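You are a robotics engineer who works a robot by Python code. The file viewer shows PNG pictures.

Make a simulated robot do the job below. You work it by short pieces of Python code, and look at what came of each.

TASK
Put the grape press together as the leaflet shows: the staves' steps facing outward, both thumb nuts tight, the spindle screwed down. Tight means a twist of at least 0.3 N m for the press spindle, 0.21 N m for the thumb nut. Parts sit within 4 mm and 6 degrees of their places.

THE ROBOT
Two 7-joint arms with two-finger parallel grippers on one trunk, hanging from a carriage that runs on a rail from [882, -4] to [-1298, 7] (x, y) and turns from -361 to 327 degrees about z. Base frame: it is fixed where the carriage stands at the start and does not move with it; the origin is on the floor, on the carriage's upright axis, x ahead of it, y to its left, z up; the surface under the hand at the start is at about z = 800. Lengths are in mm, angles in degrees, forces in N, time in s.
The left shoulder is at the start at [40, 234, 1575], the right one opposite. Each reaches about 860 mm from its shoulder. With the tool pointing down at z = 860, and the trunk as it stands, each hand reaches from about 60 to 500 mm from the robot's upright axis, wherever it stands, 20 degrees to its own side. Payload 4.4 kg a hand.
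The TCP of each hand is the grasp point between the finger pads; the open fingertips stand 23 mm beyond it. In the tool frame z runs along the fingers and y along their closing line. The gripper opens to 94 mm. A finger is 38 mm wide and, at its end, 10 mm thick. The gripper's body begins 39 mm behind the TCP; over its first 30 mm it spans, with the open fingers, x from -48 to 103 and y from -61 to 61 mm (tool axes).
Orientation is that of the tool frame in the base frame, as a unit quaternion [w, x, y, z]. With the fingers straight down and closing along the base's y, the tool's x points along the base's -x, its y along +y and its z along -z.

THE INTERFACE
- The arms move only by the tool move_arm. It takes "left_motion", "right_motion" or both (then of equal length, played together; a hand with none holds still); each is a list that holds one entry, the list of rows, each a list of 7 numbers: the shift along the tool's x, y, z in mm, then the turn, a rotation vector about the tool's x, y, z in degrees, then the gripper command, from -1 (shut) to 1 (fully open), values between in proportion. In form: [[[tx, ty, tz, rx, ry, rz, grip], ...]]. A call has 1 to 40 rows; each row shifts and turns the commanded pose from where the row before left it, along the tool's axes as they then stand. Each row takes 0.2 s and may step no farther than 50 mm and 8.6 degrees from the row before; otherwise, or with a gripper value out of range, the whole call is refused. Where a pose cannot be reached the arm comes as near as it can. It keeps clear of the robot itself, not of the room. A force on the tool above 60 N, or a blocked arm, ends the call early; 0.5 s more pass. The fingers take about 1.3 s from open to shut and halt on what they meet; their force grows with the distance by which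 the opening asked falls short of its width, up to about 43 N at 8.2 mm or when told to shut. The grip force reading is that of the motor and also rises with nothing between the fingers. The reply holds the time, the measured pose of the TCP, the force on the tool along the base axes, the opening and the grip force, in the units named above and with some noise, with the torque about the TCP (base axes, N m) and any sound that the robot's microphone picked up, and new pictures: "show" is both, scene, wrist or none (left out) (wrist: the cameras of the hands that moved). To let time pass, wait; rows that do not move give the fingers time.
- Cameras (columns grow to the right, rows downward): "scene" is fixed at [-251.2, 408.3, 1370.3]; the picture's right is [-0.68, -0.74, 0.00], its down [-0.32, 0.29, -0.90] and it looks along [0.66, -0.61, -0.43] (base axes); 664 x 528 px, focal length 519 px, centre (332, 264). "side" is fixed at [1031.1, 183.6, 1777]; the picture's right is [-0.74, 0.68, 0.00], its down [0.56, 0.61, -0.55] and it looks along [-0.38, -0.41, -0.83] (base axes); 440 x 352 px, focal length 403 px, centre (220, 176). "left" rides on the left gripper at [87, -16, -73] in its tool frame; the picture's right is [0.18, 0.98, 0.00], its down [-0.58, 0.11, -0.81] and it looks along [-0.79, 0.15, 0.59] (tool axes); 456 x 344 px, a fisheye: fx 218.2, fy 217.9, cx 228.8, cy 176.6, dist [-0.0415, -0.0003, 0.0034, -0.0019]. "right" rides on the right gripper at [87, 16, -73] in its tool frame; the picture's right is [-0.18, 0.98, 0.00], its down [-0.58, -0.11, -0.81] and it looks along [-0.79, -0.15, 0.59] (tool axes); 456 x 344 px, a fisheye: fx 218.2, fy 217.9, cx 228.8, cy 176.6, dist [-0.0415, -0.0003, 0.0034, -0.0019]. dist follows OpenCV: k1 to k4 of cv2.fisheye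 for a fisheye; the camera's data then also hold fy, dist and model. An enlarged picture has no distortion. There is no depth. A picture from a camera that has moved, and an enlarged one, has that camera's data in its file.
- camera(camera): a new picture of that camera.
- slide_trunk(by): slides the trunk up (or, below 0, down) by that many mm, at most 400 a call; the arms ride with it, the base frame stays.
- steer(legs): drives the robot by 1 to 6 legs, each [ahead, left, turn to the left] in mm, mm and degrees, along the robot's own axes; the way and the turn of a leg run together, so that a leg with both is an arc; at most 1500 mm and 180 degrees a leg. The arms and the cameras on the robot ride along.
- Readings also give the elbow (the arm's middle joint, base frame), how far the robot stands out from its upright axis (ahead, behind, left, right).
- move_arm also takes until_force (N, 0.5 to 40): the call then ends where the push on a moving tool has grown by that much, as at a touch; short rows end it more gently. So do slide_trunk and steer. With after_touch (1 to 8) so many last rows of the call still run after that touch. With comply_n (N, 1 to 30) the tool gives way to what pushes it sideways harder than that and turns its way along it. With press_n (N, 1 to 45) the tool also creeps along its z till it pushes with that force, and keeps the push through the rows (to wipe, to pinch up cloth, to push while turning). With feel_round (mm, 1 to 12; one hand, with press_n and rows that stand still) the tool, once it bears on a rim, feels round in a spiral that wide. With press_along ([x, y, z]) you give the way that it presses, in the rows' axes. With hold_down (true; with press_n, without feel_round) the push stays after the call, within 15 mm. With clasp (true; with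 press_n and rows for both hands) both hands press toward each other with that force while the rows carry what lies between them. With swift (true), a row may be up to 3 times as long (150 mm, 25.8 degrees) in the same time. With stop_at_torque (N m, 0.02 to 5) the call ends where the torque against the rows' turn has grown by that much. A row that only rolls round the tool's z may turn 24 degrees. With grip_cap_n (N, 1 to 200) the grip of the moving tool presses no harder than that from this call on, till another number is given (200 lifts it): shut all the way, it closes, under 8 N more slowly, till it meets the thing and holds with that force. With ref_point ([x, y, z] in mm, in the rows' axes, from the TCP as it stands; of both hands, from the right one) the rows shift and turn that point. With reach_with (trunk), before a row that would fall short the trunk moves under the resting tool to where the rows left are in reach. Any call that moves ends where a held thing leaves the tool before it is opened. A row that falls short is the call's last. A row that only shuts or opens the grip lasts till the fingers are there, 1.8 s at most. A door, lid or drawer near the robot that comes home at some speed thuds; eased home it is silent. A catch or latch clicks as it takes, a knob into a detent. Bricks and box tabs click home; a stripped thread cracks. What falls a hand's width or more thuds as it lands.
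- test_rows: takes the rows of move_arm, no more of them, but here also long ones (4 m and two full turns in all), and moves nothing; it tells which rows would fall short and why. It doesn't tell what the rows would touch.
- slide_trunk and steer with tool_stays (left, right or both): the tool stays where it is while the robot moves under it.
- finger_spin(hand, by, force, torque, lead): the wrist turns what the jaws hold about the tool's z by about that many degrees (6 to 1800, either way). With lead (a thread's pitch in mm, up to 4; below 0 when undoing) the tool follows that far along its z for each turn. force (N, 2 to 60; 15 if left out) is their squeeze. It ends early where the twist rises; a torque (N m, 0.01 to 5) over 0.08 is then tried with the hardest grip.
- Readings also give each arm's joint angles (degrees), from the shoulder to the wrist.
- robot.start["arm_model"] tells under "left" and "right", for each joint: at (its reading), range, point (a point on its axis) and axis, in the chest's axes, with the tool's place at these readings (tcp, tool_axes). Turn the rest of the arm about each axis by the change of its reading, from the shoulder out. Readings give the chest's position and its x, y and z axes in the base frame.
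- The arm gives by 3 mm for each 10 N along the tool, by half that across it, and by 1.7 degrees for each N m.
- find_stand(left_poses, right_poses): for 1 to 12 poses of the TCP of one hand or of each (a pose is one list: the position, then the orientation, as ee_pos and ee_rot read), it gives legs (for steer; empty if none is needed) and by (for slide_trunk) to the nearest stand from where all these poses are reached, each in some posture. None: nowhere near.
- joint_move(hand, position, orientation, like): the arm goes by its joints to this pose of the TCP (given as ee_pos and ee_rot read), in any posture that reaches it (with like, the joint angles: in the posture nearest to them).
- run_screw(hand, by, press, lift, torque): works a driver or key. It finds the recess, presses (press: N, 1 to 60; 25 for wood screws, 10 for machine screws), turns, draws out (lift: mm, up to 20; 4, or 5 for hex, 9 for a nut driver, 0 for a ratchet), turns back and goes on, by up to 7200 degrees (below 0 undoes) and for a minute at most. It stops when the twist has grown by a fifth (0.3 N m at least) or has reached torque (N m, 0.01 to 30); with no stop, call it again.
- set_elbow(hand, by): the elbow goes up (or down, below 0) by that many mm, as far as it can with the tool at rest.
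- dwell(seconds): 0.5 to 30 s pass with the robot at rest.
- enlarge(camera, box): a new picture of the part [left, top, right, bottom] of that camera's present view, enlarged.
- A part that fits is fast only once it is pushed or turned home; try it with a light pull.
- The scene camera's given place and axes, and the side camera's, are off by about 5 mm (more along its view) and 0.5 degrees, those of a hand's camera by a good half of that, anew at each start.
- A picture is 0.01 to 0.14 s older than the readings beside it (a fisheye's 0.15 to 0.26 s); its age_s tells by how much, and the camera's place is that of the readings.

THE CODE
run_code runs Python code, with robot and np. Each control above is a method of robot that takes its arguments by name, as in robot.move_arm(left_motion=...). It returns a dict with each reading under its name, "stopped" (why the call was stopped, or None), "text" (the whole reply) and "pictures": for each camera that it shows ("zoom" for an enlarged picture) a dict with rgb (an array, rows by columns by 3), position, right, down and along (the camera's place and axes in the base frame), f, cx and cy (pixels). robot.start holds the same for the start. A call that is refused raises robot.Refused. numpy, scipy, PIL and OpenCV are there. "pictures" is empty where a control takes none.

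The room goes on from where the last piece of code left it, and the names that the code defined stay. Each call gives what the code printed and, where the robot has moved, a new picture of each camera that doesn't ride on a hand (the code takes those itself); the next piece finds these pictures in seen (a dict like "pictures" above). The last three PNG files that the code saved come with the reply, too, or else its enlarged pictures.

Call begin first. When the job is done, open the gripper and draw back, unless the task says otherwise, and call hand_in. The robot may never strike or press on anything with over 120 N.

Request:
begin()

```text
The code runs in /workdir/runs/start0.
t: 0.0
left_ee_pos: [537.4, 17.4, 1182.9]
left_ee_rot: [0.001, 0.0, 1.0, 0.0]
left_force: [-0.2, -0.2, -1.0]
left_wrist_torque: [-0.03, 0.0, 0.02]
left_opening: 94.4
left_finger_force: 0.1
left_joint angles: [46.4, 8.3, -58.7, 76.4, 42.5, -97.0, 52.6]
left_elbow: [322.1, 260.3, 1326.5]
right_ee_pos: [437.9, -440.8, 1126.9]
right_ee_rot: [0.0, 0.0, 1.0, 0.0]
right_force: [-0.3, 0.2, 0.5]
right_wrist_torque: [-0.03, 0.0, 0.01]
right_opening: 93.9
right_finger_force: 0.0
right_joint angles: [14.9, 53.0, -29.9, 92.2, 53.6, -82.0, 19.5]
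right_elbow: [128.9, -524.8, 1350.9]
trunk travel left (down, up): [-712.0, 58.0]
robot x, y, heading: [-1.6, -3.9, -0.0]
stands out: [591.0, 94.0, 342.0, 605.0]
chest position: [0.0, 0.8, 1574.0]
chest axes: [[1.0, 0.0, 0.0], [0.0, 1.0, 0.0], [0.0, 0.0, 1.0]]
at 0 s; pictures: scene, side
```

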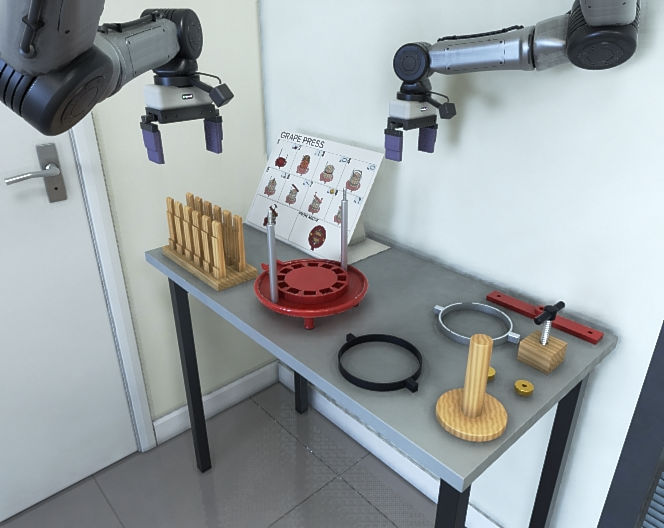

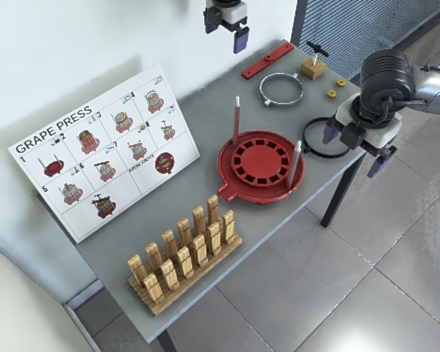

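```python
from PIL import Image
import json
def save(p,name):
    Image.fromarray(p['rgb']).save(name)
r=robot.enlarge(camera='side',box=[0,55,210,250]); save(r['pictures']['zoom'],'a.png')
print(r['text'])
r=robot.enlarge(camera='scene',box=[240,120,400,270]); save(r['pictures']['zoom'],'b.png')
print(robot.start.keys())
print(robot.start['arm_model'])
print({k:(v if k!='rgb' else v.shape) for k,v in r['pictures']['zoom'].items()})
```

```text
1.81 times; it has an f, cx and cy of its own
dict_keys(['stopped', 'text', 't', 'left_ee_pos', 'left_ee_rot', 'left_force', 'left_wrist_torque', 'left_opening', 'left_finger_force', 'left_joint angles', 'left_elbow', 'right_ee_pos', 'right_ee_rot', 'right_force', 'right_wrist_torque', 'right_opening', 'right_finger_force', 'right_joint angles', 'right_elbow', 'trunk travel left (down, up)', 'robot x, y, heading', 'stands out', 'chest position', 'chest axes', 'pictures', 'arm_model'])
{'left': {'at': [46.38, 8.3, -58.73, 76.38, 42.49, -97.0, 52.56], 'range': [[-66.0, 170.0], [-23.0, 147.0], [-147.0, 147.0], [2.0, 144.0], [-164.0, 164.0], [-115.0, 115.0], [-172.0, 172.0]], 'point': [[40.0, 161.4, 0.0], [40.0, 234.4, 0.0], [120.5, 250.6, -76.7], [322.2, 262.0, -246.6], [403.6, 190.5, -256.8], [537.2, 16.1, -229.8], [537.2, 16.1, -284.8]], 'axis': [[0.0, -1.0, 0.0], [0.6899, 0.0, 0.7239], [-0.7163, -0.1444, 0.6827], [-0.5354, -0.5137, -0.6704], [-0.6035, 0.788, -0.1218], [-0.7939, -0.6081, 0.0], [0.0001, -0.0001, 1.0]], 'slides': [False, False, False, False, False, False, False], 'tcp': [537.2, 16.1, -391.8], 'tool_axes': [[-1.0, -0.0002, 0.0001], [-0.0002, 1.0, 0.0001], [-0.0001, 0.0001, -1.0]]}, 'right': {'at': [14.86, 53.04, -29.87, 92.24, 53.58, -81.99, 19.46], 'range': [[-66.0, 170.0], [-23.0, 147.0], [-147.0, 147.0], [2.0, 144.0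], [-164.0, 164.0], [-115.0, 115.0], [-172.0, 172.0]], 'point': [[40.0, -161.4, 0.0], [40.0, -234.3, 0.0], [57.3, -324.1, -65.3], [127.2, -524.2, -222.7], [230.4, -514.4, -255.6], [437.0, -441.3, -286.4], [437.0, -441.3, -341.4]], 'axis': [[0.0, -1.0, 0.0], [-0.9665, 0.0, -0.2565], [0.1542, -0.799, -0.5811], [0.3036, -0.5214, 0.7975], [0.9335, 0.3304, -0.1393], [0.3338, -0.9427, 0.001], [0.0003, -0.001, -1.0]], 'slides': [False, False, False, False, False, False, False], 'tcp': [437.0, -441.5, -448.4], 'tool_axes': [[-1.0, -0.0006, -0.0003], [-0.0006, 1.0, -0.001], [0.0003, -0.001, -1.0]]}}
{'position': array([-251.2,  408.3, 1370.3]), 'right': array([-0.6763, -0.7367,  0.    ]), 'down': array([-0.3178,  0.2918, -0.9022]), 'along': array([ 0.6646, -0.6101, -0.4314]), 'f': 1828.2, 'cx': 374.2, 'cy': 506.9, 'age_s': 0.03, 'rgb': (528, 664, 3)}
at 0 s; pictures: a.png, b.png
```

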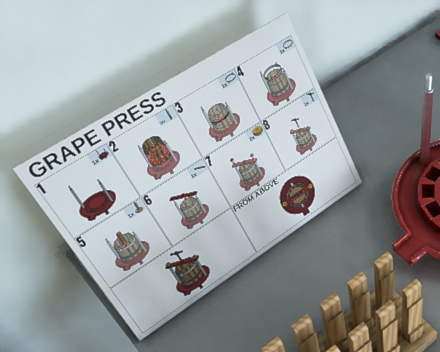

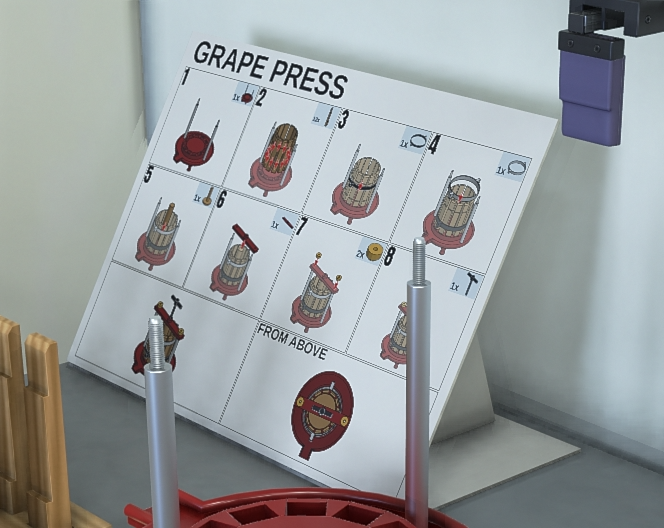

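```python
def zoom(cam,box,name):
    r=robot.enlarge(camera=cam,box=box); p=r['pictures']['zoom']; save(p,name); return p
zoom('scene',[265,135,330,187],'a.png')
zoom('scene',[315,150,385,205],'b.png')
zoom('scene',[255,165,345,237],'c.png')
```

```text
at 0 s; pictures: a.png, b.png, c.png
```

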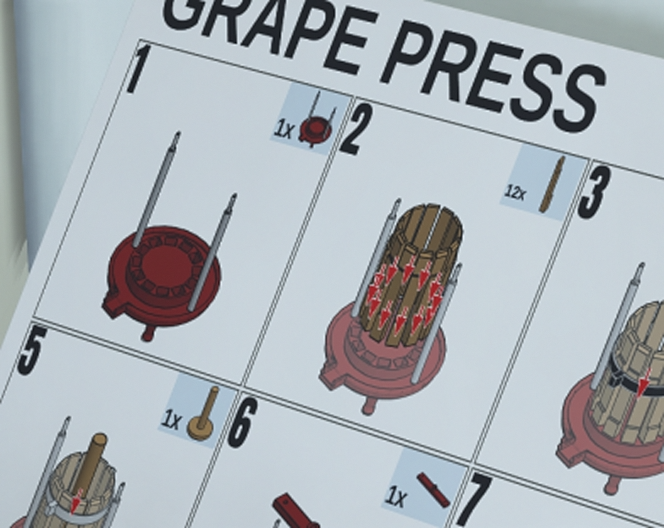

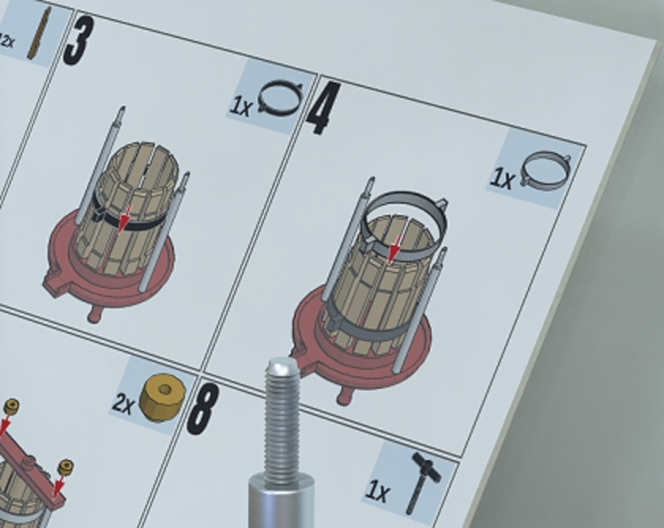

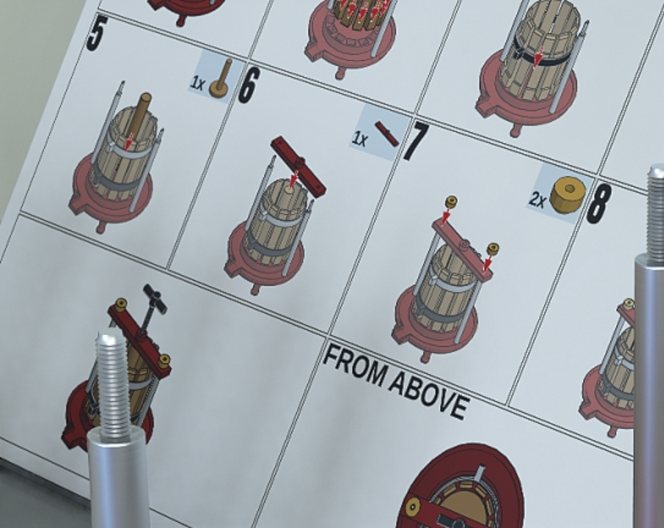

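```python
zoom('scene',[150,180,290,300],'a.png')
zoom('scene',[240,185,390,335],'b.png')
zoom('scene',[410,280,620,450],'c.png')
```

```text
at 0 s; pictures: a.png, b.png, c.png
```

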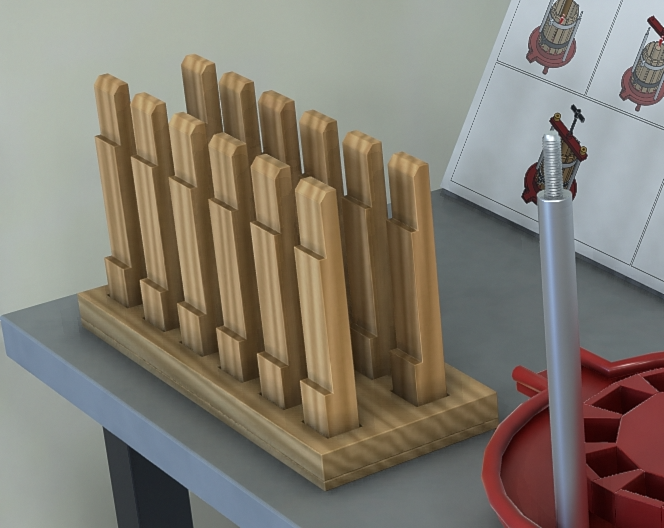

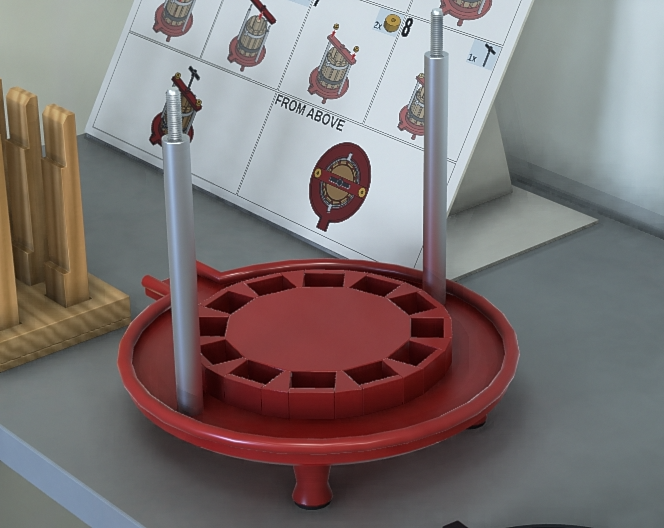

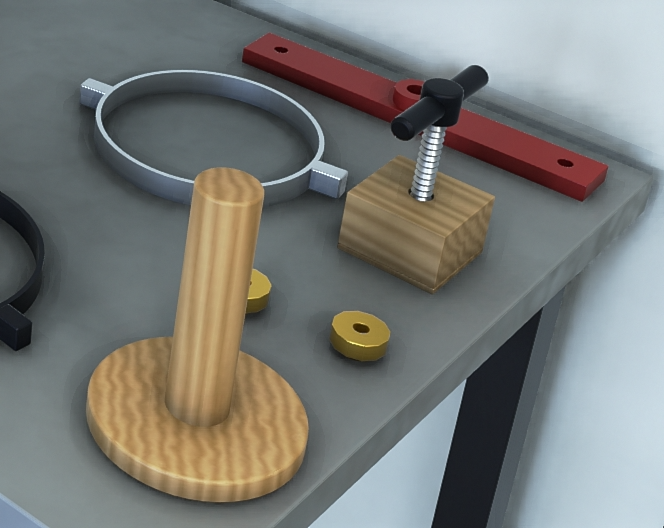

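```python
zoom('scene',[295,205,345,260],'a.png')
zoom('scene',[325,178,370,228],'b.png')
r=robot.camera(camera='left'); pl=r['pictures']['left']
r=robot.camera(camera='right'); pr=r['pictures']['right']
Image.fromarray(np.hstack([pl['rgb'],pr['rgb']])).save('c.png')
print({k:(v if k!='rgb' else v.shape) for k,v in pl.items()})
print({k:(v if k!='rgb' else v.shape) for k,v in pr.items()})
print(robot.start['pictures'].keys())
```

```text
{'position': array([ 449.1,   -2. , 1256.3]), 'right': array([-1.844e-01,  9.829e-01, -8.000e-04]), 'down': array([0.5811, 0.1096, 0.8064]), 'along': array([ 0.7927,  0.1482, -0.5914]), 'f': 218.2, 'cx': 228.8, 'cy': 176.6, 'fy': 217.9, 'dist': array([-0.0415, -0.0003,  0.0034, -0.0019]), 'model': 'fisheye', 'age_s': 0.181, 'rgb': (344, 456, 3)}
{'position': array([ 349. , -425. , 1199.4]), 'right': array([ 1.828e-01,  9.831e-01, -3.000e-04]), 'down': array([ 0.583 , -0.1082,  0.8053]), 'along': array([ 0.7916, -0.1473, -0.5929]), 'f': 218.2, 'cx': 228.8, 'cy': 176.6, 'fy': 217.9, 'dist': array([-0.0415, -0.0003,  0.0034, -0.0019]), 'model': 'fisheye', 'age_s': 0.217, 'rgb': (344, 456, 3)}
dict_keys(['scene', 'right', 'left', 'side'])
at 0 s; pictures: a.png, b.png, c.png
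```

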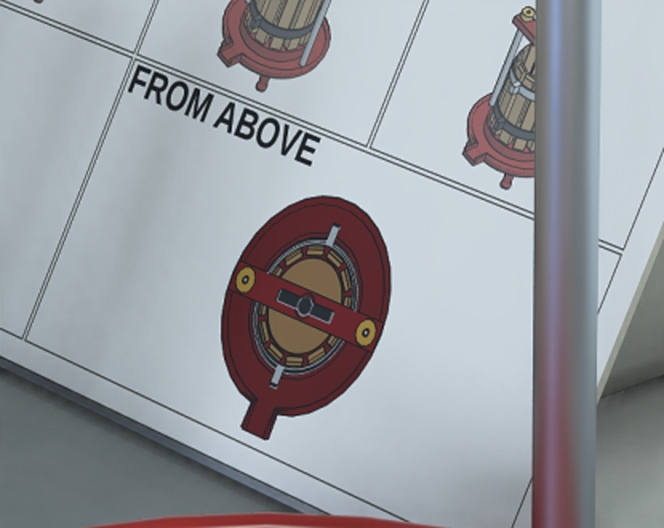

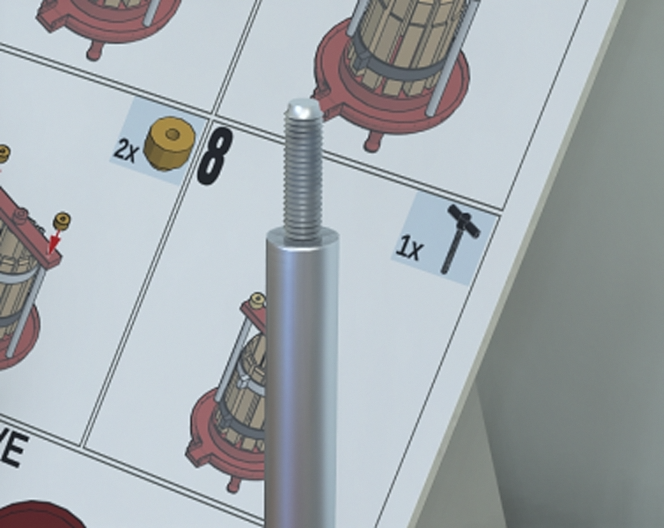

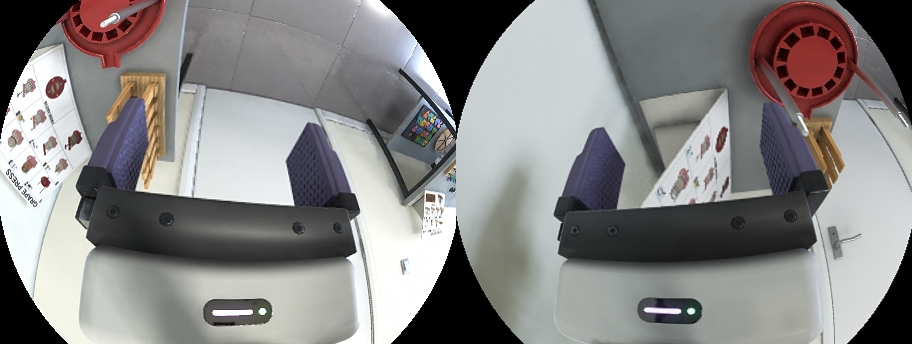

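```python
import cv2
from scipy.spatial.transform import Rotation as Rot
from scipy.optimize import least_squares
np.set_printoptions(precision=2,suppress=True,linewidth=160)
def camR(p):
    return np.array([p['right'],p['down'],p['along']],float).T
def ray(p,u,v):
    if p.get('model')=='fisheye':
        x=(u-p['cx'])/p['f']; y=(v-p['cy'])/p['fy']; rd=np.hypot(x,y); k=p['dist']; th=rd
        for _ in range(20):
            th=rd/(1+k[0]*th**2+k[1]*th**4+k[2]*th**6+k[3]*th**8)
        s=np.tan(th)/rd if rd>1e-9 else 1
        d=np.array([x*s,y*s,1.])
    else:
        d=np.array([(u-p['cx'])/p['f'],(v-p['cy'])/p.get('fy',p['f']),1.])
    d=camR(p)@d
    return np.array(p['position'],float),d/np.linalg.norm(d)
def proj(p,X):
    X=np.atleast_2d(np.array(X,float))
    c=(X-p['position'])@camR(p)
    x=c[:,0]/c[:,2]; y=c[:,1]/c[:,2]
    if p.get('model')=='fisheye':
        r=np.hypot(c[:,0],c[:,1]); th=np.arctan2(r,c[:,2]); k=p['dist']
        rd=th*(1+k[0]*th**2+k[1]*th**4+k[2]*th**6+k[3]*th**8)
        x=c[:,0]/r*rd; y=c[:,1]/r*rd
    return np.stack([p['cx']+p['f']*x,p['cy']+p.get('fy',p['f'])*y],1)
def onz(p,u,v,z):
    o,d=ray(p,u,v); return o+d*(z-o[2])/d[2]
def tri(obs):
    A=np.zeros((3,3));b=np.zeros(3);rs=[]
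    for p,u,v in obs:
        o,d=ray(p,u,v); M=np.eye(3)-np.outer(d,d); A+=M;b+=M@o; rs.append((o,M))
    X=np.linalg.solve(A,b)
    return X,[float(np.round(np.linalg.norm(M@(X-o)),2)) for o,M in rs]
Z={}
Z['s_base']=zoom('scene',[240,185,390,335],'x.png')
Z['d_base']=zoom('side',[205,90,325,210],'a.png')
Z['d_rack']=zoom('side',[110,185,255,320],'b.png')
Z['d_parts']=zoom('side',[235,30,375,160],'c.png')
```

```text
at 0 s; pictures: a.png, b.png, c.png
```

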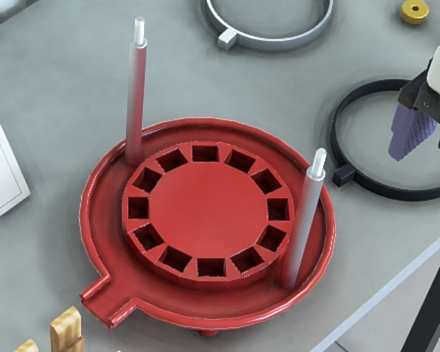

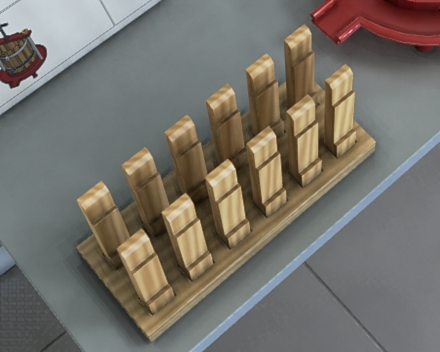

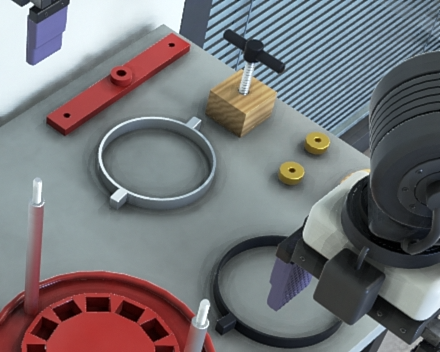

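```python
S=robot.start['pictures']['scene']; D=robot.start['pictures']['side']
sb=Z['s_base']; db=Z['d_base']
print('post near tip',tri([(sb,172,90),(db,321,150)]))
print('post far tip',tri([(sb,437,10),(db,139,18)]))
print('post near shoulder',tri([(sb,176,140),(db,316,172)]))
print('post far shoulder',tri([(sb,436,54),(db,138,43)]))
print('centre',tri([(sb,319,326),(db,208,208)]))
Z['s_rack']=zoom('scene',[150,180,290,300],'x.png'); Z['s_parts']=zoom('scene',[410,280,620,450],'x.png')
sr=Z['s_rack']; dr=Z['d_rack']; sp=Z['s_parts']; dp=Z['d_parts']
for a,b in [((110,76),(133,236)),((315,181),(340,69)),((197,56),(92,187)),((408,155),(298,30))]:
    print('stave',tri([(sr,*a),(dr,*b)]))
print('nut2',tri([(sp,361,327),(dp,317,139)]))
print('nut1',tri([(sp,245,284),(dp,292,170)]))
print('spindle',tri([(sp,443,88),(dp,254,44)]))
print('bar hole1',tri([(sp,281,49),(dp,67,115)]))
print('bar hole2',tri([(sp,565,163),(dp,172,44)]))
print('bar mid',tri([(sp,413,89),(dp,121,73)]))
print('lug1',tri([(sp,94,85),(dp,119,196)]))
print('lug2',tri([(sp,331,170),(dp,194,122)]))
for uv in [(145,252),(463,490),(618,338)]:
    print('table',onz(S,*uv,800))
print('black lugs',onz(S,350,337,815),onz(S,412,383,815))
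print('plate',onz(S,471,410,815))
```

```text
post near tip (array([ 498.94, -122.73, 1043.96]), [0.35, 0.35])
post far tip (array([ 505.44, -323.14, 1044.59]), [0.28, 0.28])
post near shoulder (array([ 498.34, -122.67, 1015.67]), [0.8, 0.8])
post far shoulder (array([ 506.16, -322.47, 1016.39]), [0.67, 0.67])
centre (array([ 502.74, -223.08,  867.82]), [1.02, 1.02])
stave (array([ 941.24, -133.63,  959.88]), [0.55, 0.55])
stave (array([ 715.05, -131.07,  960.53]), [0.0, 0.0])
stave (array([ 941.15, -189.08,  960.11]), [0.19, 0.19])
stave (array([ 715.41, -186.16,  960.45]), [0.24, 0.24])
nut2 (array([  39.8 , -290.47,  820.72]), [0.9, 0.9])
nut1 (array([ 103.08, -278.91,  818.9 ]), [0.39, 0.39])
spindle (array([  64.57, -395.92,  915.52]), [1.7, 1.7])
bar hole1 (array([ 235.91, -535.24,  817.14]), [0.91, 0.91])
bar hole2 (array([  36.54, -535.85,  818.23]), [1.96, 1.96])
bar mid (array([ 138.21, -534.73,  827.87]), [1.87, 1.87])
lug1 (array([ 291.2 , -391.66,  820.14]), [0.14, 0.14])
lug2 (array([ 129.22, -415.33,  820.53]), [0.53, 0.53])
table [1020.42  -80.11  800.  ]
table [ -4.97 -54.7  800.  ]
table [   0.3  -583.91  800.  ]
black lugs [ 342.2  -183.23  815.  ] [ 173.15 -163.2   815.  ]
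plate [  68.42 -179.61  815.  ]
at 0 s; pictures: x.png
```

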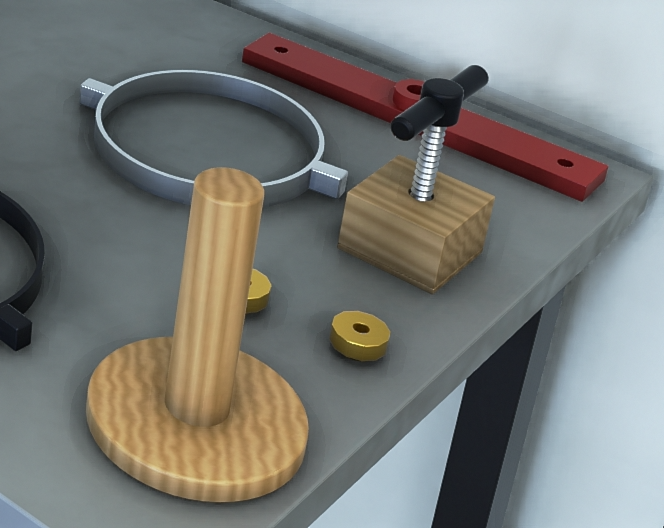

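```python
print('floor corner',onz(S,279,381,0))
print('floor left wall',onz(S,157,445,0), onz(S,220,412,0))
print('floor back wall',onz(S,350,432,0),onz(S,430,490,0))
print('leaflet TL',tri([(S,283,129),(D,9,147)]))
print('leaflet TR',tri([(S,384,154),(D,160,63)]))
print('leaflet BL',tri([(S,245,223),(D,77,243)]))
print('leaflet BR',onz(D,200,156,805))
print('table corners side',onz(D,151,344,803),onz(D,289,39,803))
AM=robot.start['arm_model']
def fk_chest(hand,q):
    m=AM[hand]; R=np.eye(3); t=np.zeros(3); pts=[]
    for i in range(7):
        a=np.array(m['axis'][i]); a=a/np.linalg.norm(a); p=np.array(m['point'][i])
        pts.append(R@p+t)
        Ri=Rot.from_rotvec(a*np.radians(q[i]-m['at'][i])).as_matrix()
        t=R@(p-Ri@p)+t; R=R@Ri
    return R@np.array(m['tcp'])+t, R@np.array(m['tool_axes']).T, np.array(pts)
print(fk_chest('left',AM['left']['at']))
print(fk_chest('left',[0]*7))
print(fk_chest('right',[0]*7))
```

```text
floor corner [1178.25 -604.79    0.  ]
floor left wall [1185.1   -69.78    0.  ] [1181.6  -324.34    0.  ]
floor back wall [ 768.87 -617.22    0.  ] [ 411.89 -626.34    0.  ]
leaflet TL (array([1003.4 , -543.79, 1064.69]), [1.69, 1.69])
leaflet TR (array([ 586.16, -531.21, 1066.94]), [0.59, 0.59])
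leaflet BL (array([1009.82, -391.69,  804.46]), [0.52, 0.52])
leaflet BR [ 588.33 -386.34  805.  ]
table corners side [1018.31  -62.13  803.  ] [ -17.31 -573.24  803.  ]
(array([ 537.2,   16.1, -391.8]), array([[-1., -0., -0.],
       [-0.,  1.,  0.],
       [ 0.,  0., -1.]]), array([[  40. ,  161.4,    0. ],
       [  40. ,  234.4,    0. ],
       [ 120.5,  250.6,  -76.7],
       [ 322.2,  262. , -246.6],
       [ 403.6,  190.5, -256.8],
       [ 537.2,   16.1, -229.8],
       [ 537.2,   16.1, -284.8]]))
(array([  40.01,  234.38, -862.05]), array([[-1., -0., -0.],
       [-0.,  1.,  0.],
       [ 0.,  0., -1.]]), array([[  40.  ,  161.4 ,    0.  ],
       [  40.  ,  234.4 ,    0.  ],
       [  40.01,  234.38, -112.36],
       [  71.23,  234.34, -374.48],
       [  39.94,  234.35, -478.71],
       [  40.  ,  234.38, -700.05],
       [  40.  ,  234.39, -755.05]]))
(array([  40.03, -234.42, -861.98]), array([[-1.,  0., -0.],
       [ 0.,  1., -0.],
       [ 0., -0., -1.]]), array([[  40.  , -161.4 ,    0.  ],
       [  40.  , -234.3 ,    0.  ],
       [  39.98, -234.31, -112.37],
       [  71.32, -234.35, -374.51],
       [  40.03, -234.33, -478.67],
       [  40.07, -234.37, -699.98],
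       [  40.07, -234.32, -754.98]]))
at 0 s; pictures: none, as the robot has not moved
```

```python
r=robot.camera(camera='left'); print(r.keys(), r['text'])
for i in range(5):
    r=robot.dwell(seconds=0.5); print(r['left_ee_pos'],r['left_ee_rot'],r['left_force'],r['left_wrist_torque'],r['right_ee_pos'],r['robot x, y, heading'],r['chest position'])
r=robot.set_elbow(hand='right',by=-80); print(r['text'])
```

```text
dict_keys(['stopped', 'text', 'taken', 'pictures']) taken
[537.2, 17.3, 1182.8] [0.001, 0.0, 1.0, 0.0] [-0.3, 0.8, 0.7] [-0.02, -0.06, 0.01] [438.0, -440.7, 1126.9] [-1.6, -3.9, -0.0] [0.0, 0.8, 1574.0]
[537.3, 17.4, 1182.9] [0.001, 0.0, 1.0, 0.0] [0.0, 0.0, -0.1] [0.0, 0.04, 0.0] [438.0, -440.7, 1126.9] [-1.6, -3.9, -0.0] [0.0, 0.8, 1574.0]
[537.4, 17.4, 1182.9] [0.001, 0.0, 1.0, 0.0] [-0.1, -0.6, -0.1] [0.01, -0.01, 0.01] [437.9, -440.8, 1126.9] [-1.6, -3.9, -0.0] [0.0, 0.8, 1574.0]
[537.3, 17.4, 1182.9] [0.001, 0.0, 1.0, 0.0] [0.1, -0.7, 0.3] [0.01, -0.02, 0.01] [437.9, -440.8, 1126.9] [-1.6, -3.9, -0.0] [0.0, 0.8, 1574.0]
[537.3, 17.4, 1182.9] [0.001, 0.0, 1.0, 0.0] [1.7, -0.1, -0.1] [0.03, -0.02, -0.02] [437.9, -440.8, 1126.9] [-1.6, -3.9, -0.0] [0.0, 0.8, 1574.0]
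t: 3.8
left_ee_pos: [537.4, 17.2, 1183.0]
left_ee_rot: [0.001, 0.0, 1.0, 0.0]
left_force: [0.8, -0.3, 1.0]
left_wrist_torque: [0.0, 0.02, 0.0]
left_opening: 94.4
left_finger_force: 0.0
left_joint angles: [46.4, 8.3, -58.7, 76.3, 42.5, -97.0, 52.5]
left_elbow: [322.4, 264.8, 1332.8]
right_ee_pos: [437.8, -441.2, 1127.0]
right_ee_rot: [0.0, 0.0, 1.0, 0.001]
right_force: [-0.2, 0.1, -0.6]
right_wrist_torque: [0.03, 0.06, -0.03]
right_opening: 93.9
right_finger_force: 0.0
right_joint angles: [7.4, 36.1, -4.8, 92.2, 36.6, -96.3, 5.2]
right_elbow: [111.2, -450.3, 1280.2]
trunk travel left (down, up): [-712.0, 58.0]
robot x, y, heading: [-1.6, -3.9, -0.0]
stands out: [591.0, 94.0, 342.0, 524.0]
chest position: [0.0, 0.7, 1574.4]
chest axes: [[1.0, -0.0001, 0.0], [0.0001, 1.0, -0.0002], [0.0, 0.0002, 1.0]]
at 4 s; pictures: scene, side
```

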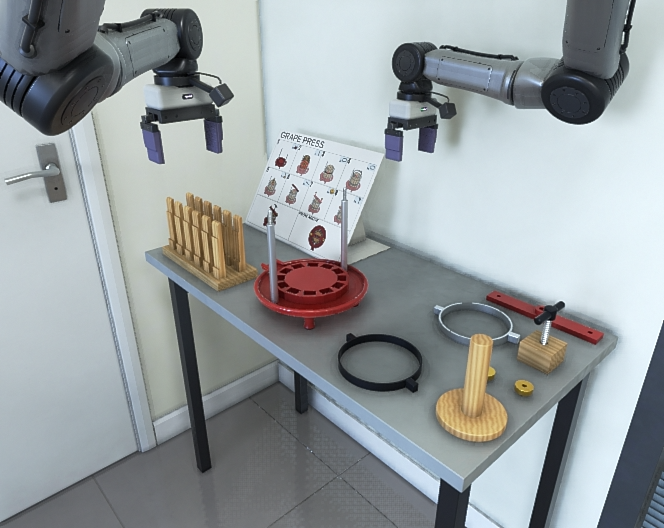

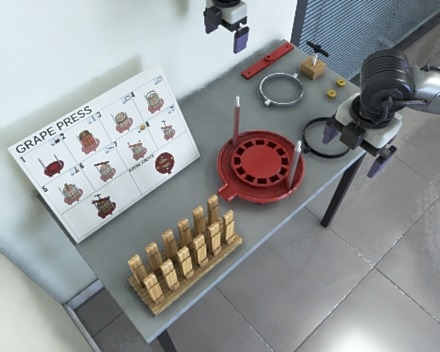

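```python
ST={'r':r}
GR={'left':1.0,'right':1.0}
def upd(r):
    if 'left_ee_pos' in r: ST['r']=r
    return r
def q2R(q): return Rot.from_quat([q[1],q[2],q[3],q[0]]).as_matrix()
def R2q(R):
    q=Rot.from_matrix(R).as_quat(); return [float(q[3]),float(q[0]),float(q[1]),float(q[2])]
def pose(h):
    r=ST['r']; return np.array(r[h+'_ee_pos'],float), q2R(r[h+'_ee_rot'])
def Rz(a): return Rot.from_euler('z',a,degrees=True).as_matrix()
def Rx(a): return Rot.from_euler('x',a,degrees=True).as_matrix()
def Ry(a): return Rot.from_euler('y',a,degrees=True).as_matrix()
R0=np.diag([-1.,1,-1])
def down(yaw,tilt=0,roll=0):
    # yaw 0: tool x = -X (camera on the -X side). tilt>0: fingers lean toward -tool x (away from the camera)
    return Rz(yaw)@R0@Ry(-tilt)@Rx(roll)
def yaw_of(R):
    return np.degrees(np.arctan2(-R[0,1],R[1,1]))
def mkrows(p0,Ra,p1,Rb,g,step=40,astep=8,n=None):
    p0=np.array(p0,float);p1=np.array(p1,float)
    rv=Rot.from_matrix(Ra.T@Rb).as_rotvec(); ang=np.degrees(np.linalg.norm(rv))
    if n is None: n=int(max(1,np.ceil(np.linalg.norm(p1-p0)/step),np.ceil(ang/astep)))
    rows=[];R=Ra.copy(); dR=Rot.from_rotvec(rv/n).as_matrix()
    for i in range(n):
        d=R.T@((p1-p0)/n); rows.append([float(x) for x in d]+[float(x) for x in np.degrees(rv/n)]+[float(g)]); R=R@dR
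    return rows
def pathrows(h,wps,g=None,step=40,astep=8):
    if g is None: g=GR[h]
    p,R=pose(h); rows=[]
    for wp in wps:
        p1=p if wp[0] is None else np.array(wp[0],float); R1=R if wp[1] is None else wp[1]
        rows+=mkrows(p,R,p1,R1,g,step,astep); p,R=p1,R1
    return rows
def mv(h,rows,**kw):
    r=robot.move_arm(**{h+'_motion':[rows]},**kw); upd(r); GR[h]=rows[-1][6]
    if r['stopped']: print('STOPPED:',r['stopped'])
    ex=[l for l in r['text'].split('\n') if l.split(':')[0] not in KNOWN]
    if ex and not r['stopped']: print('EXTRA',ex)
    return r
KNOWN=set(l.split(':')[0] for l in r['text'].split('\n'))
def path(h,wps,g=None,step=40,astep=8,**kw):
    rows=pathrows(h,wps,g,step,astep)
    while rows:
        r=mv(h,rows[:40],**kw); rows=rows[40:]
        if r['stopped']: break
    return r
def go(h,p=None,R=None,g=None,step=40,astep=8,**kw):
    return path(h,[(p,R)],g,step,astep,**kw)
def test(h,wps):
    rows=pathrows(h,wps,step=150,astep=25)
    t=robot.test_rows(**{h+'_motion':[rows]}); return t['text']
def info(h):
    r=ST['r']; p,R=pose(h)
    print(h,'p',p,'yaw %.1f'%yaw_of(R),'z',np.round(R[:,2],3).tolist(),'F',r[h+'_force'],'T',r[h+'_wrist_torque'],'open',r[h+'_opening'],'gf',r[h+'_finger_force'],'\n   q',r[h+'_joint angles'],'elb',r[h+'_elbow'],'rob',r['robot x, y, heading'],'chest',r['chest position'][2],'t',r['t'])
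print(test('right',[([400,-300,1180],down(0))]))
go('right',[400,-300,1180],down(0)); info('right'); print(ST['r']['stands out'])
```

```text
every row is in reach
EXTRA ["right joints allow a turn about the tool's z of: [150.0, -230.0]"]
right p [ 397.5 -300.3 1178.4] yaw -0.0 z [0.0, 0.0, -1.0] F [0.3, 0.2, 1.2] T [-0.02, -0.01, 0.01] open 93.9 gf 0.2 
   q [7.5, 34.3, -17.7, 114.7, 36.7, -107.4, 29.0] elb [109.7, -435.0, 1267.3] rob [-1.6, -3.9, -0.0] chest 1573.7 t 5.2
[591.0, 94.0, 342.0, 518.0]
at 5 s; pictures: scene, side
```

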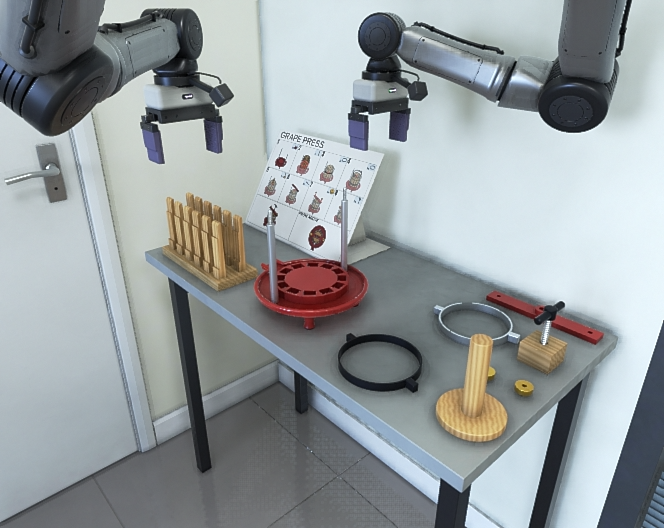

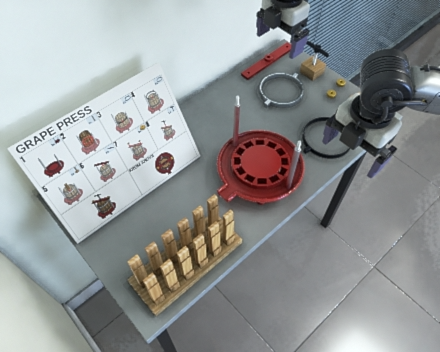

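```python
KNOWN|={"right joints allow a turn about the tool's z of","left joints allow a turn about the tool's z of"}
upd(robot.dwell(seconds=1)); info('right')
mv('right',[[0,0,0,0,0,0,1]]*3); info('right'); print(ST['r']['text'])
go('right',[400,-300,1180],down(0)); info('right')
upd(robot.dwell(seconds=1)); info('right')
go('right',[400,-300,1180],down(0)); info('right')
upd(robot.dwell(seconds=1)); info('right')
```

```text
right p [ 397.7 -300.6 1178.2] yaw -0.0 z [0.0, 0.0, -1.0] F [-0.4, 0.5, -0.1] T [0.02, 0.02, -0.01] open 93.9 gf 0.2 
   q [7.5, 34.4, -17.6, 114.6, 36.8, -107.4, 28.9] elb [109.7, -435.0, 1267.3] rob [-1.6, -3.9, -0.0] chest 1573.7 t 6.2
EXTRA ['left_mean force: [-0.01, -0.29, -0.06]', 'right_mean force: [0.01, 0.34, 0.33]']
right p [ 397.7 -300.7 1178.2] yaw -0.0 z [0.0, 0.0, -1.0] F [0.3, -0.3, -0.1] T [-0.02, 0.01, 0.01] open 93.9 gf 0.1 
   q [7.5, 34.4, -17.6, 114.6, 36.8, -107.4, 28.9] elb [109.7, -435.0, 1267.3] rob [-1.6, -3.9, -0.0] chest 1573.7 t 6.9
t: 6.9
left_ee_pos: [537.3, 17.4, 1182.9]
left_ee_rot: [0.001, 0.0, 1.0, 0.0]
left_force: [0.5, 0.0, 0.9]
left_mean force: [-0.01, -0.29, -0.06]
left_wrist_torque: [0.0, -0.02, 0.05]
left_opening: 94.4
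left_finger_force: 0.2
left_joint angles: [46.4, 8.3, -58.7, 76.4, 42.5, -97.1, 52.6]
left_elbow: [322.2, 260.4, 1329.4]
right_ee_pos: [397.7, -300.7, 1178.2]
right_ee_rot: [0.0, 0.0, 1.0, 0.0]
right_force: [0.3, -0.3, -0.1]
right_mean force: [0.01, 0.34, 0.33]
right_wrist_torque: [-0.02, 0.01, 0.01]
right_opening: 93.9
right_finger_force: 0.1
right_joint angles: [7.5, 34.4, -17.6, 114.6, 36.8, -107.4, 28.9]
right_elbow: [109.7, -435.0, 1267.3]
right joints allow a turn about the tool's z of: [150.0, -230.0]
trunk travel left (down, up): [-712.0, 58.0]
robot x, y, heading: [-1.6, -3.9, -0.0]
stands out: [591.0, 94.0, 342.0, 518.0]
chest position: [0.0, 0.8, 1573.7]
chest axes: [[1.0, 0.0, 0.0], [0.0, 1.0, 0.0], [0.0, 0.0, 1.0]]
right p [ 399.8 -299.3 1180.8] yaw -0.0 z [0.0, 0.0, -1.0] F [-0.1, -0.4, -0.7] T [0.01, 0.0, 0.0] open 93.9 gf 0.1 
   q [8.8, 36.2, -19.8, 114.5, 38.7, -106.5, 30.9] elb [115.4, -445.8, 1273.8] rob [-1.6, -3.9, -0.0] chest 1573.8 t 7.6
right p [ 399.9 -299.2 1180.7] yaw -0.0 z [0.0, 0.0, -1.0] F [0.9, 0.6, 0.4] T [-0.04, -0.03, -0.01] open 93.9 gf 0.0 
   q [8.8, 36.1, -19.7, 114.5, 38.7, -106.5, 30.8] elb [115.4, -445.8, 1273.8] rob [-1.6, -3.9, -0.0] chest 1573.9 t 8.6
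right p [ 400.7 -300.3 1181.6] yaw 0.1 z [0.0, 0.0, -1.0] F [0.3, 0.1, -0.5] T [0.03, -0.02, 0.01] open 93.9 gf 0.0 
   q [9.5, 37.5, -21.2, 114.3, 39.9, -105.4, 32.0] elb [117.9, -453.3, 1279.1] rob [-1.6, -3.9, -0.0] chest 1573.8 t 9.2
right p [ 400.7 -300.3 1181.4] yaw -0.0 z [0.0, 0.0, -1.0] F [0.0, 1.1, -0.6] T [0.03, 0.0, 0.0] open 93.9 gf 0.1 
   q [9.5, 37.5, -21.1, 114.3, 39.9, -105.4, 32.0] elb [117.9, -453.3, 1279.1] rob [-1.6, -3.9, -0.0] chest 1573.8 t 10.2
at 10 s; pictures: scene, side
```

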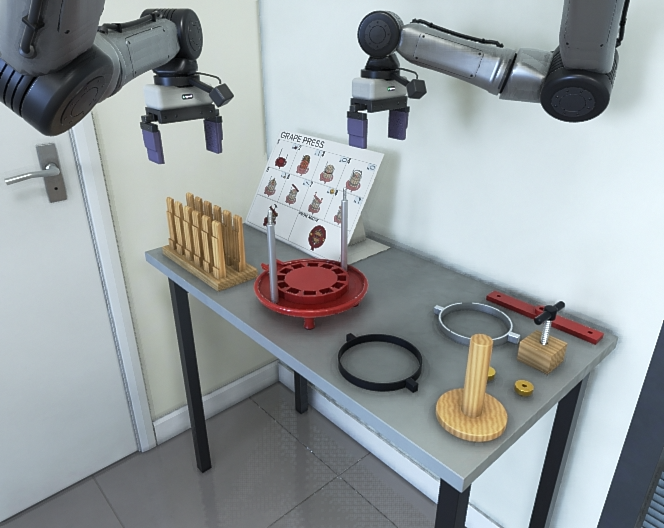

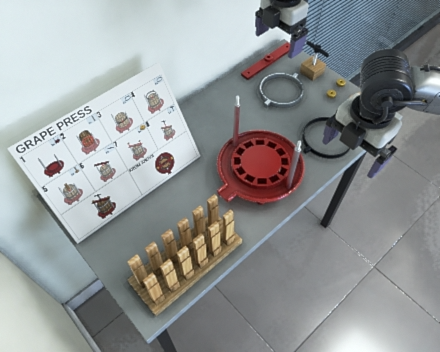

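```python
KNOWN|={'left_mean force','right_mean force'}
r=upd(robot.steer(legs=[[400,0,0],[0,0,-45]])); print(r['stopped']); info('left'); info('right')
```

```text
None
left p [ 793.1 -368.5 1183.6] yaw -44.7 z [0.003, 0.001, -1.0] F [0.4, 0.4, -0.5] T [0.01, 0.0, 0.04] open 94.4 gf 0.0 
   q [46.4, 8.3, -58.8, 76.4, 42.5, -97.1, 52.6] elb [812.1, -41.8, 1326.8] rob [399.7, -3.8, -44.6] chest 1575.1 t 14.6
right p [ 473.3 -496.9 1180.5] yaw -44.7 z [0.001, -0.003, -1.0] F [-0.9, 0.0, 0.1] T [0.02, 0.0, 0.02] open 93.9 gf 0.0 
   q [9.4, 37.5, -21.1, 114.3, 39.9, -105.3, 31.9] elb [167.0, -406.4, 1278.9] rob [399.7, -3.8, -44.6] chest 1575.1 t 14.6
at 15 s; pictures: scene, side
```

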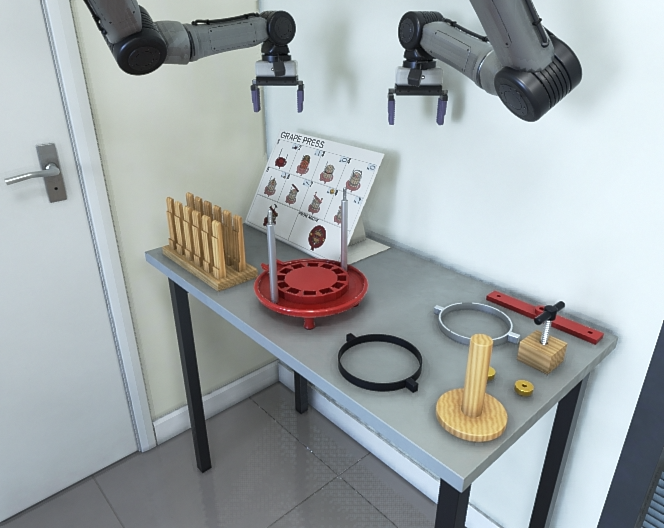

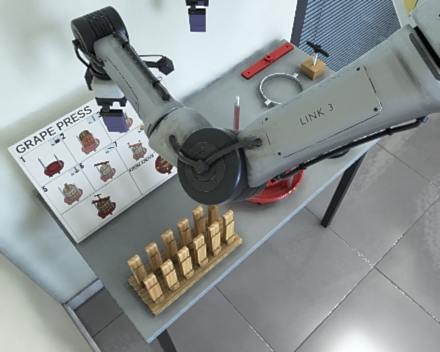

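```python
print(test('right',[([180,-450,1180],down(-70))]))
go('right',[180,-450,1180],down(-70)); info('right')
print(test('left',[([790,-340,1180],down(-80,25))]))
go('left',[790,-340,1180],down(-80,25)); info('left')
def cam(c,name=None,scale=1):
    p=robot.camera(camera=c)['pictures'][c]
    if name:
        im=Image.fromarray(p['rgb'])
        if scale!=1: im=im.resize((im.width*scale,im.height*scale),Image.LANCZOS)
        im.save(name)
    return p
p=cam('left','a.png',2)
```

```text
every row is in reach
right p [ 176.5 -451.9 1183.8] yaw -70.0 z [0.004, 0.002, -1.0] F [0.3, -0.1, -1.3] T [0.03, 0.01, -0.03] open 93.9 gf 0.0 
   q [-56.2, 43.1, 31.4, 130.1, 49.9, -82.4, 34.1] elb [-67.7, -243.8, 1407.7] rob [399.8, -3.7, -44.5] chest 1576.2 t 16.7
every row is in reach
left p [ 790.3 -339.3 1178.4] yaw -80.1 z [0.075, -0.418, -0.906] F [-1.3, -0.4, 0.5] T [0.02, -0.01, 0.02] open 94.4 gf 0.0 
   q [41.3, 22.3, -65.3, 96.5, 34.7, -73.1, 27.6] elb [851.6, 47.7, 1315.9] rob [399.7, -3.8, -44.5] chest 1576.2 t 18.4
at 18 s; pictures: scene, side, a.png
```

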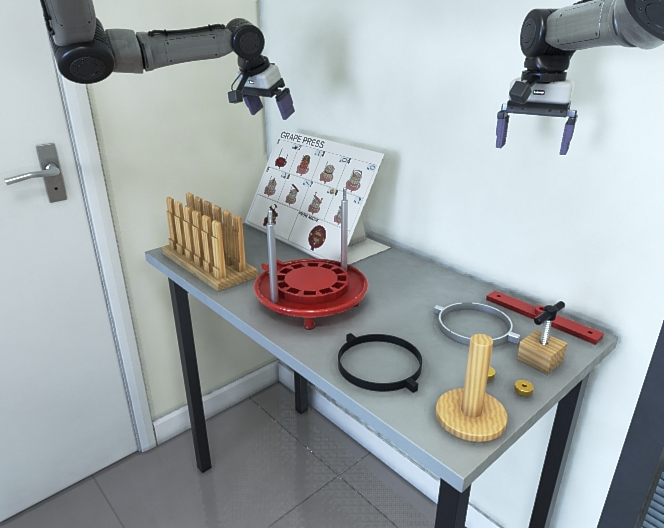

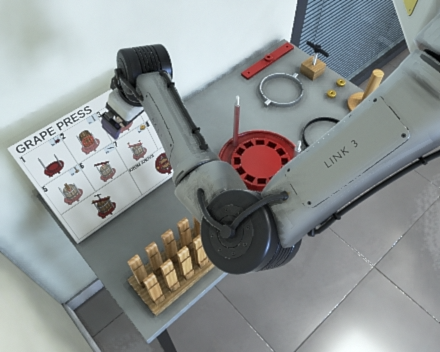

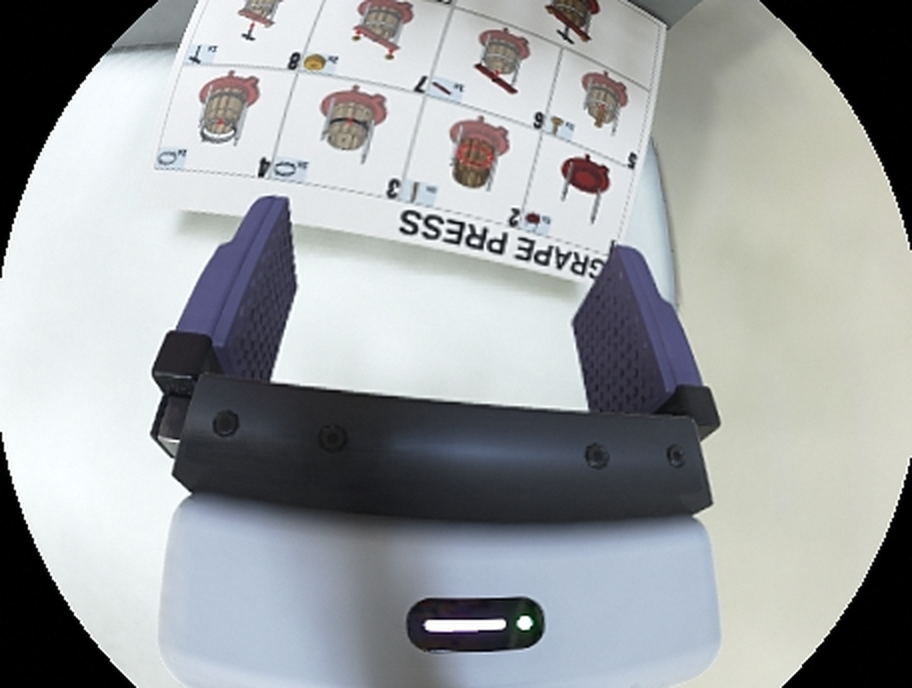

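```python
go('left',[780,-340,1130],down(-80,0)); info('left')
p=cam('left','a.png',2)
def zoomat(c,X,half,name=None,rot=False,p=None):
    if p is None: p=cam(c)
    u,v=proj(p,X)[0]; H,W=p['rgb'].shape[:2]; hw=half; hh=half*H/W
    u=min(max(u,hw),W-hw); v=min(max(v,hh),H-hh)
    z=robot.enlarge(camera=c,box=[int(round(u-hw)),int(round(v-hh)),int(round(u+hw)),int(round(v+hh))])['pictures']['zoom']
    if name:
        im=Image.fromarray(z['rgb'])
        if rot: im=im.rotate(180)
        if im.width<600: im=im.resize((im.width*2,im.height*2),Image.LANCZOS)
        im.save(name)
    return z
z=zoomat('left',[900,-415,845],40,'b.png',True)
z=zoomat('left',[650,-455,925],40,'c.png',True)
```

```text
left p [ 777.7 -340.  1130.3] yaw -80.2 z [-0.003, 0.003, -1.0] F [0.3, -0.1, 0.1] T [-0.01, 0.0, 0.01] open 94.4 gf 0.1 
   q [45.7, 12.3, -68.6, 77.5, 46.3, -88.5, 21.9] elb [821.0, -18.6, 1323.9] rob [399.7, -3.8, -44.5] chest 1576.2 t 19.6
at 20 s; pictures: scene, side, a.png, b.png, c.png
```

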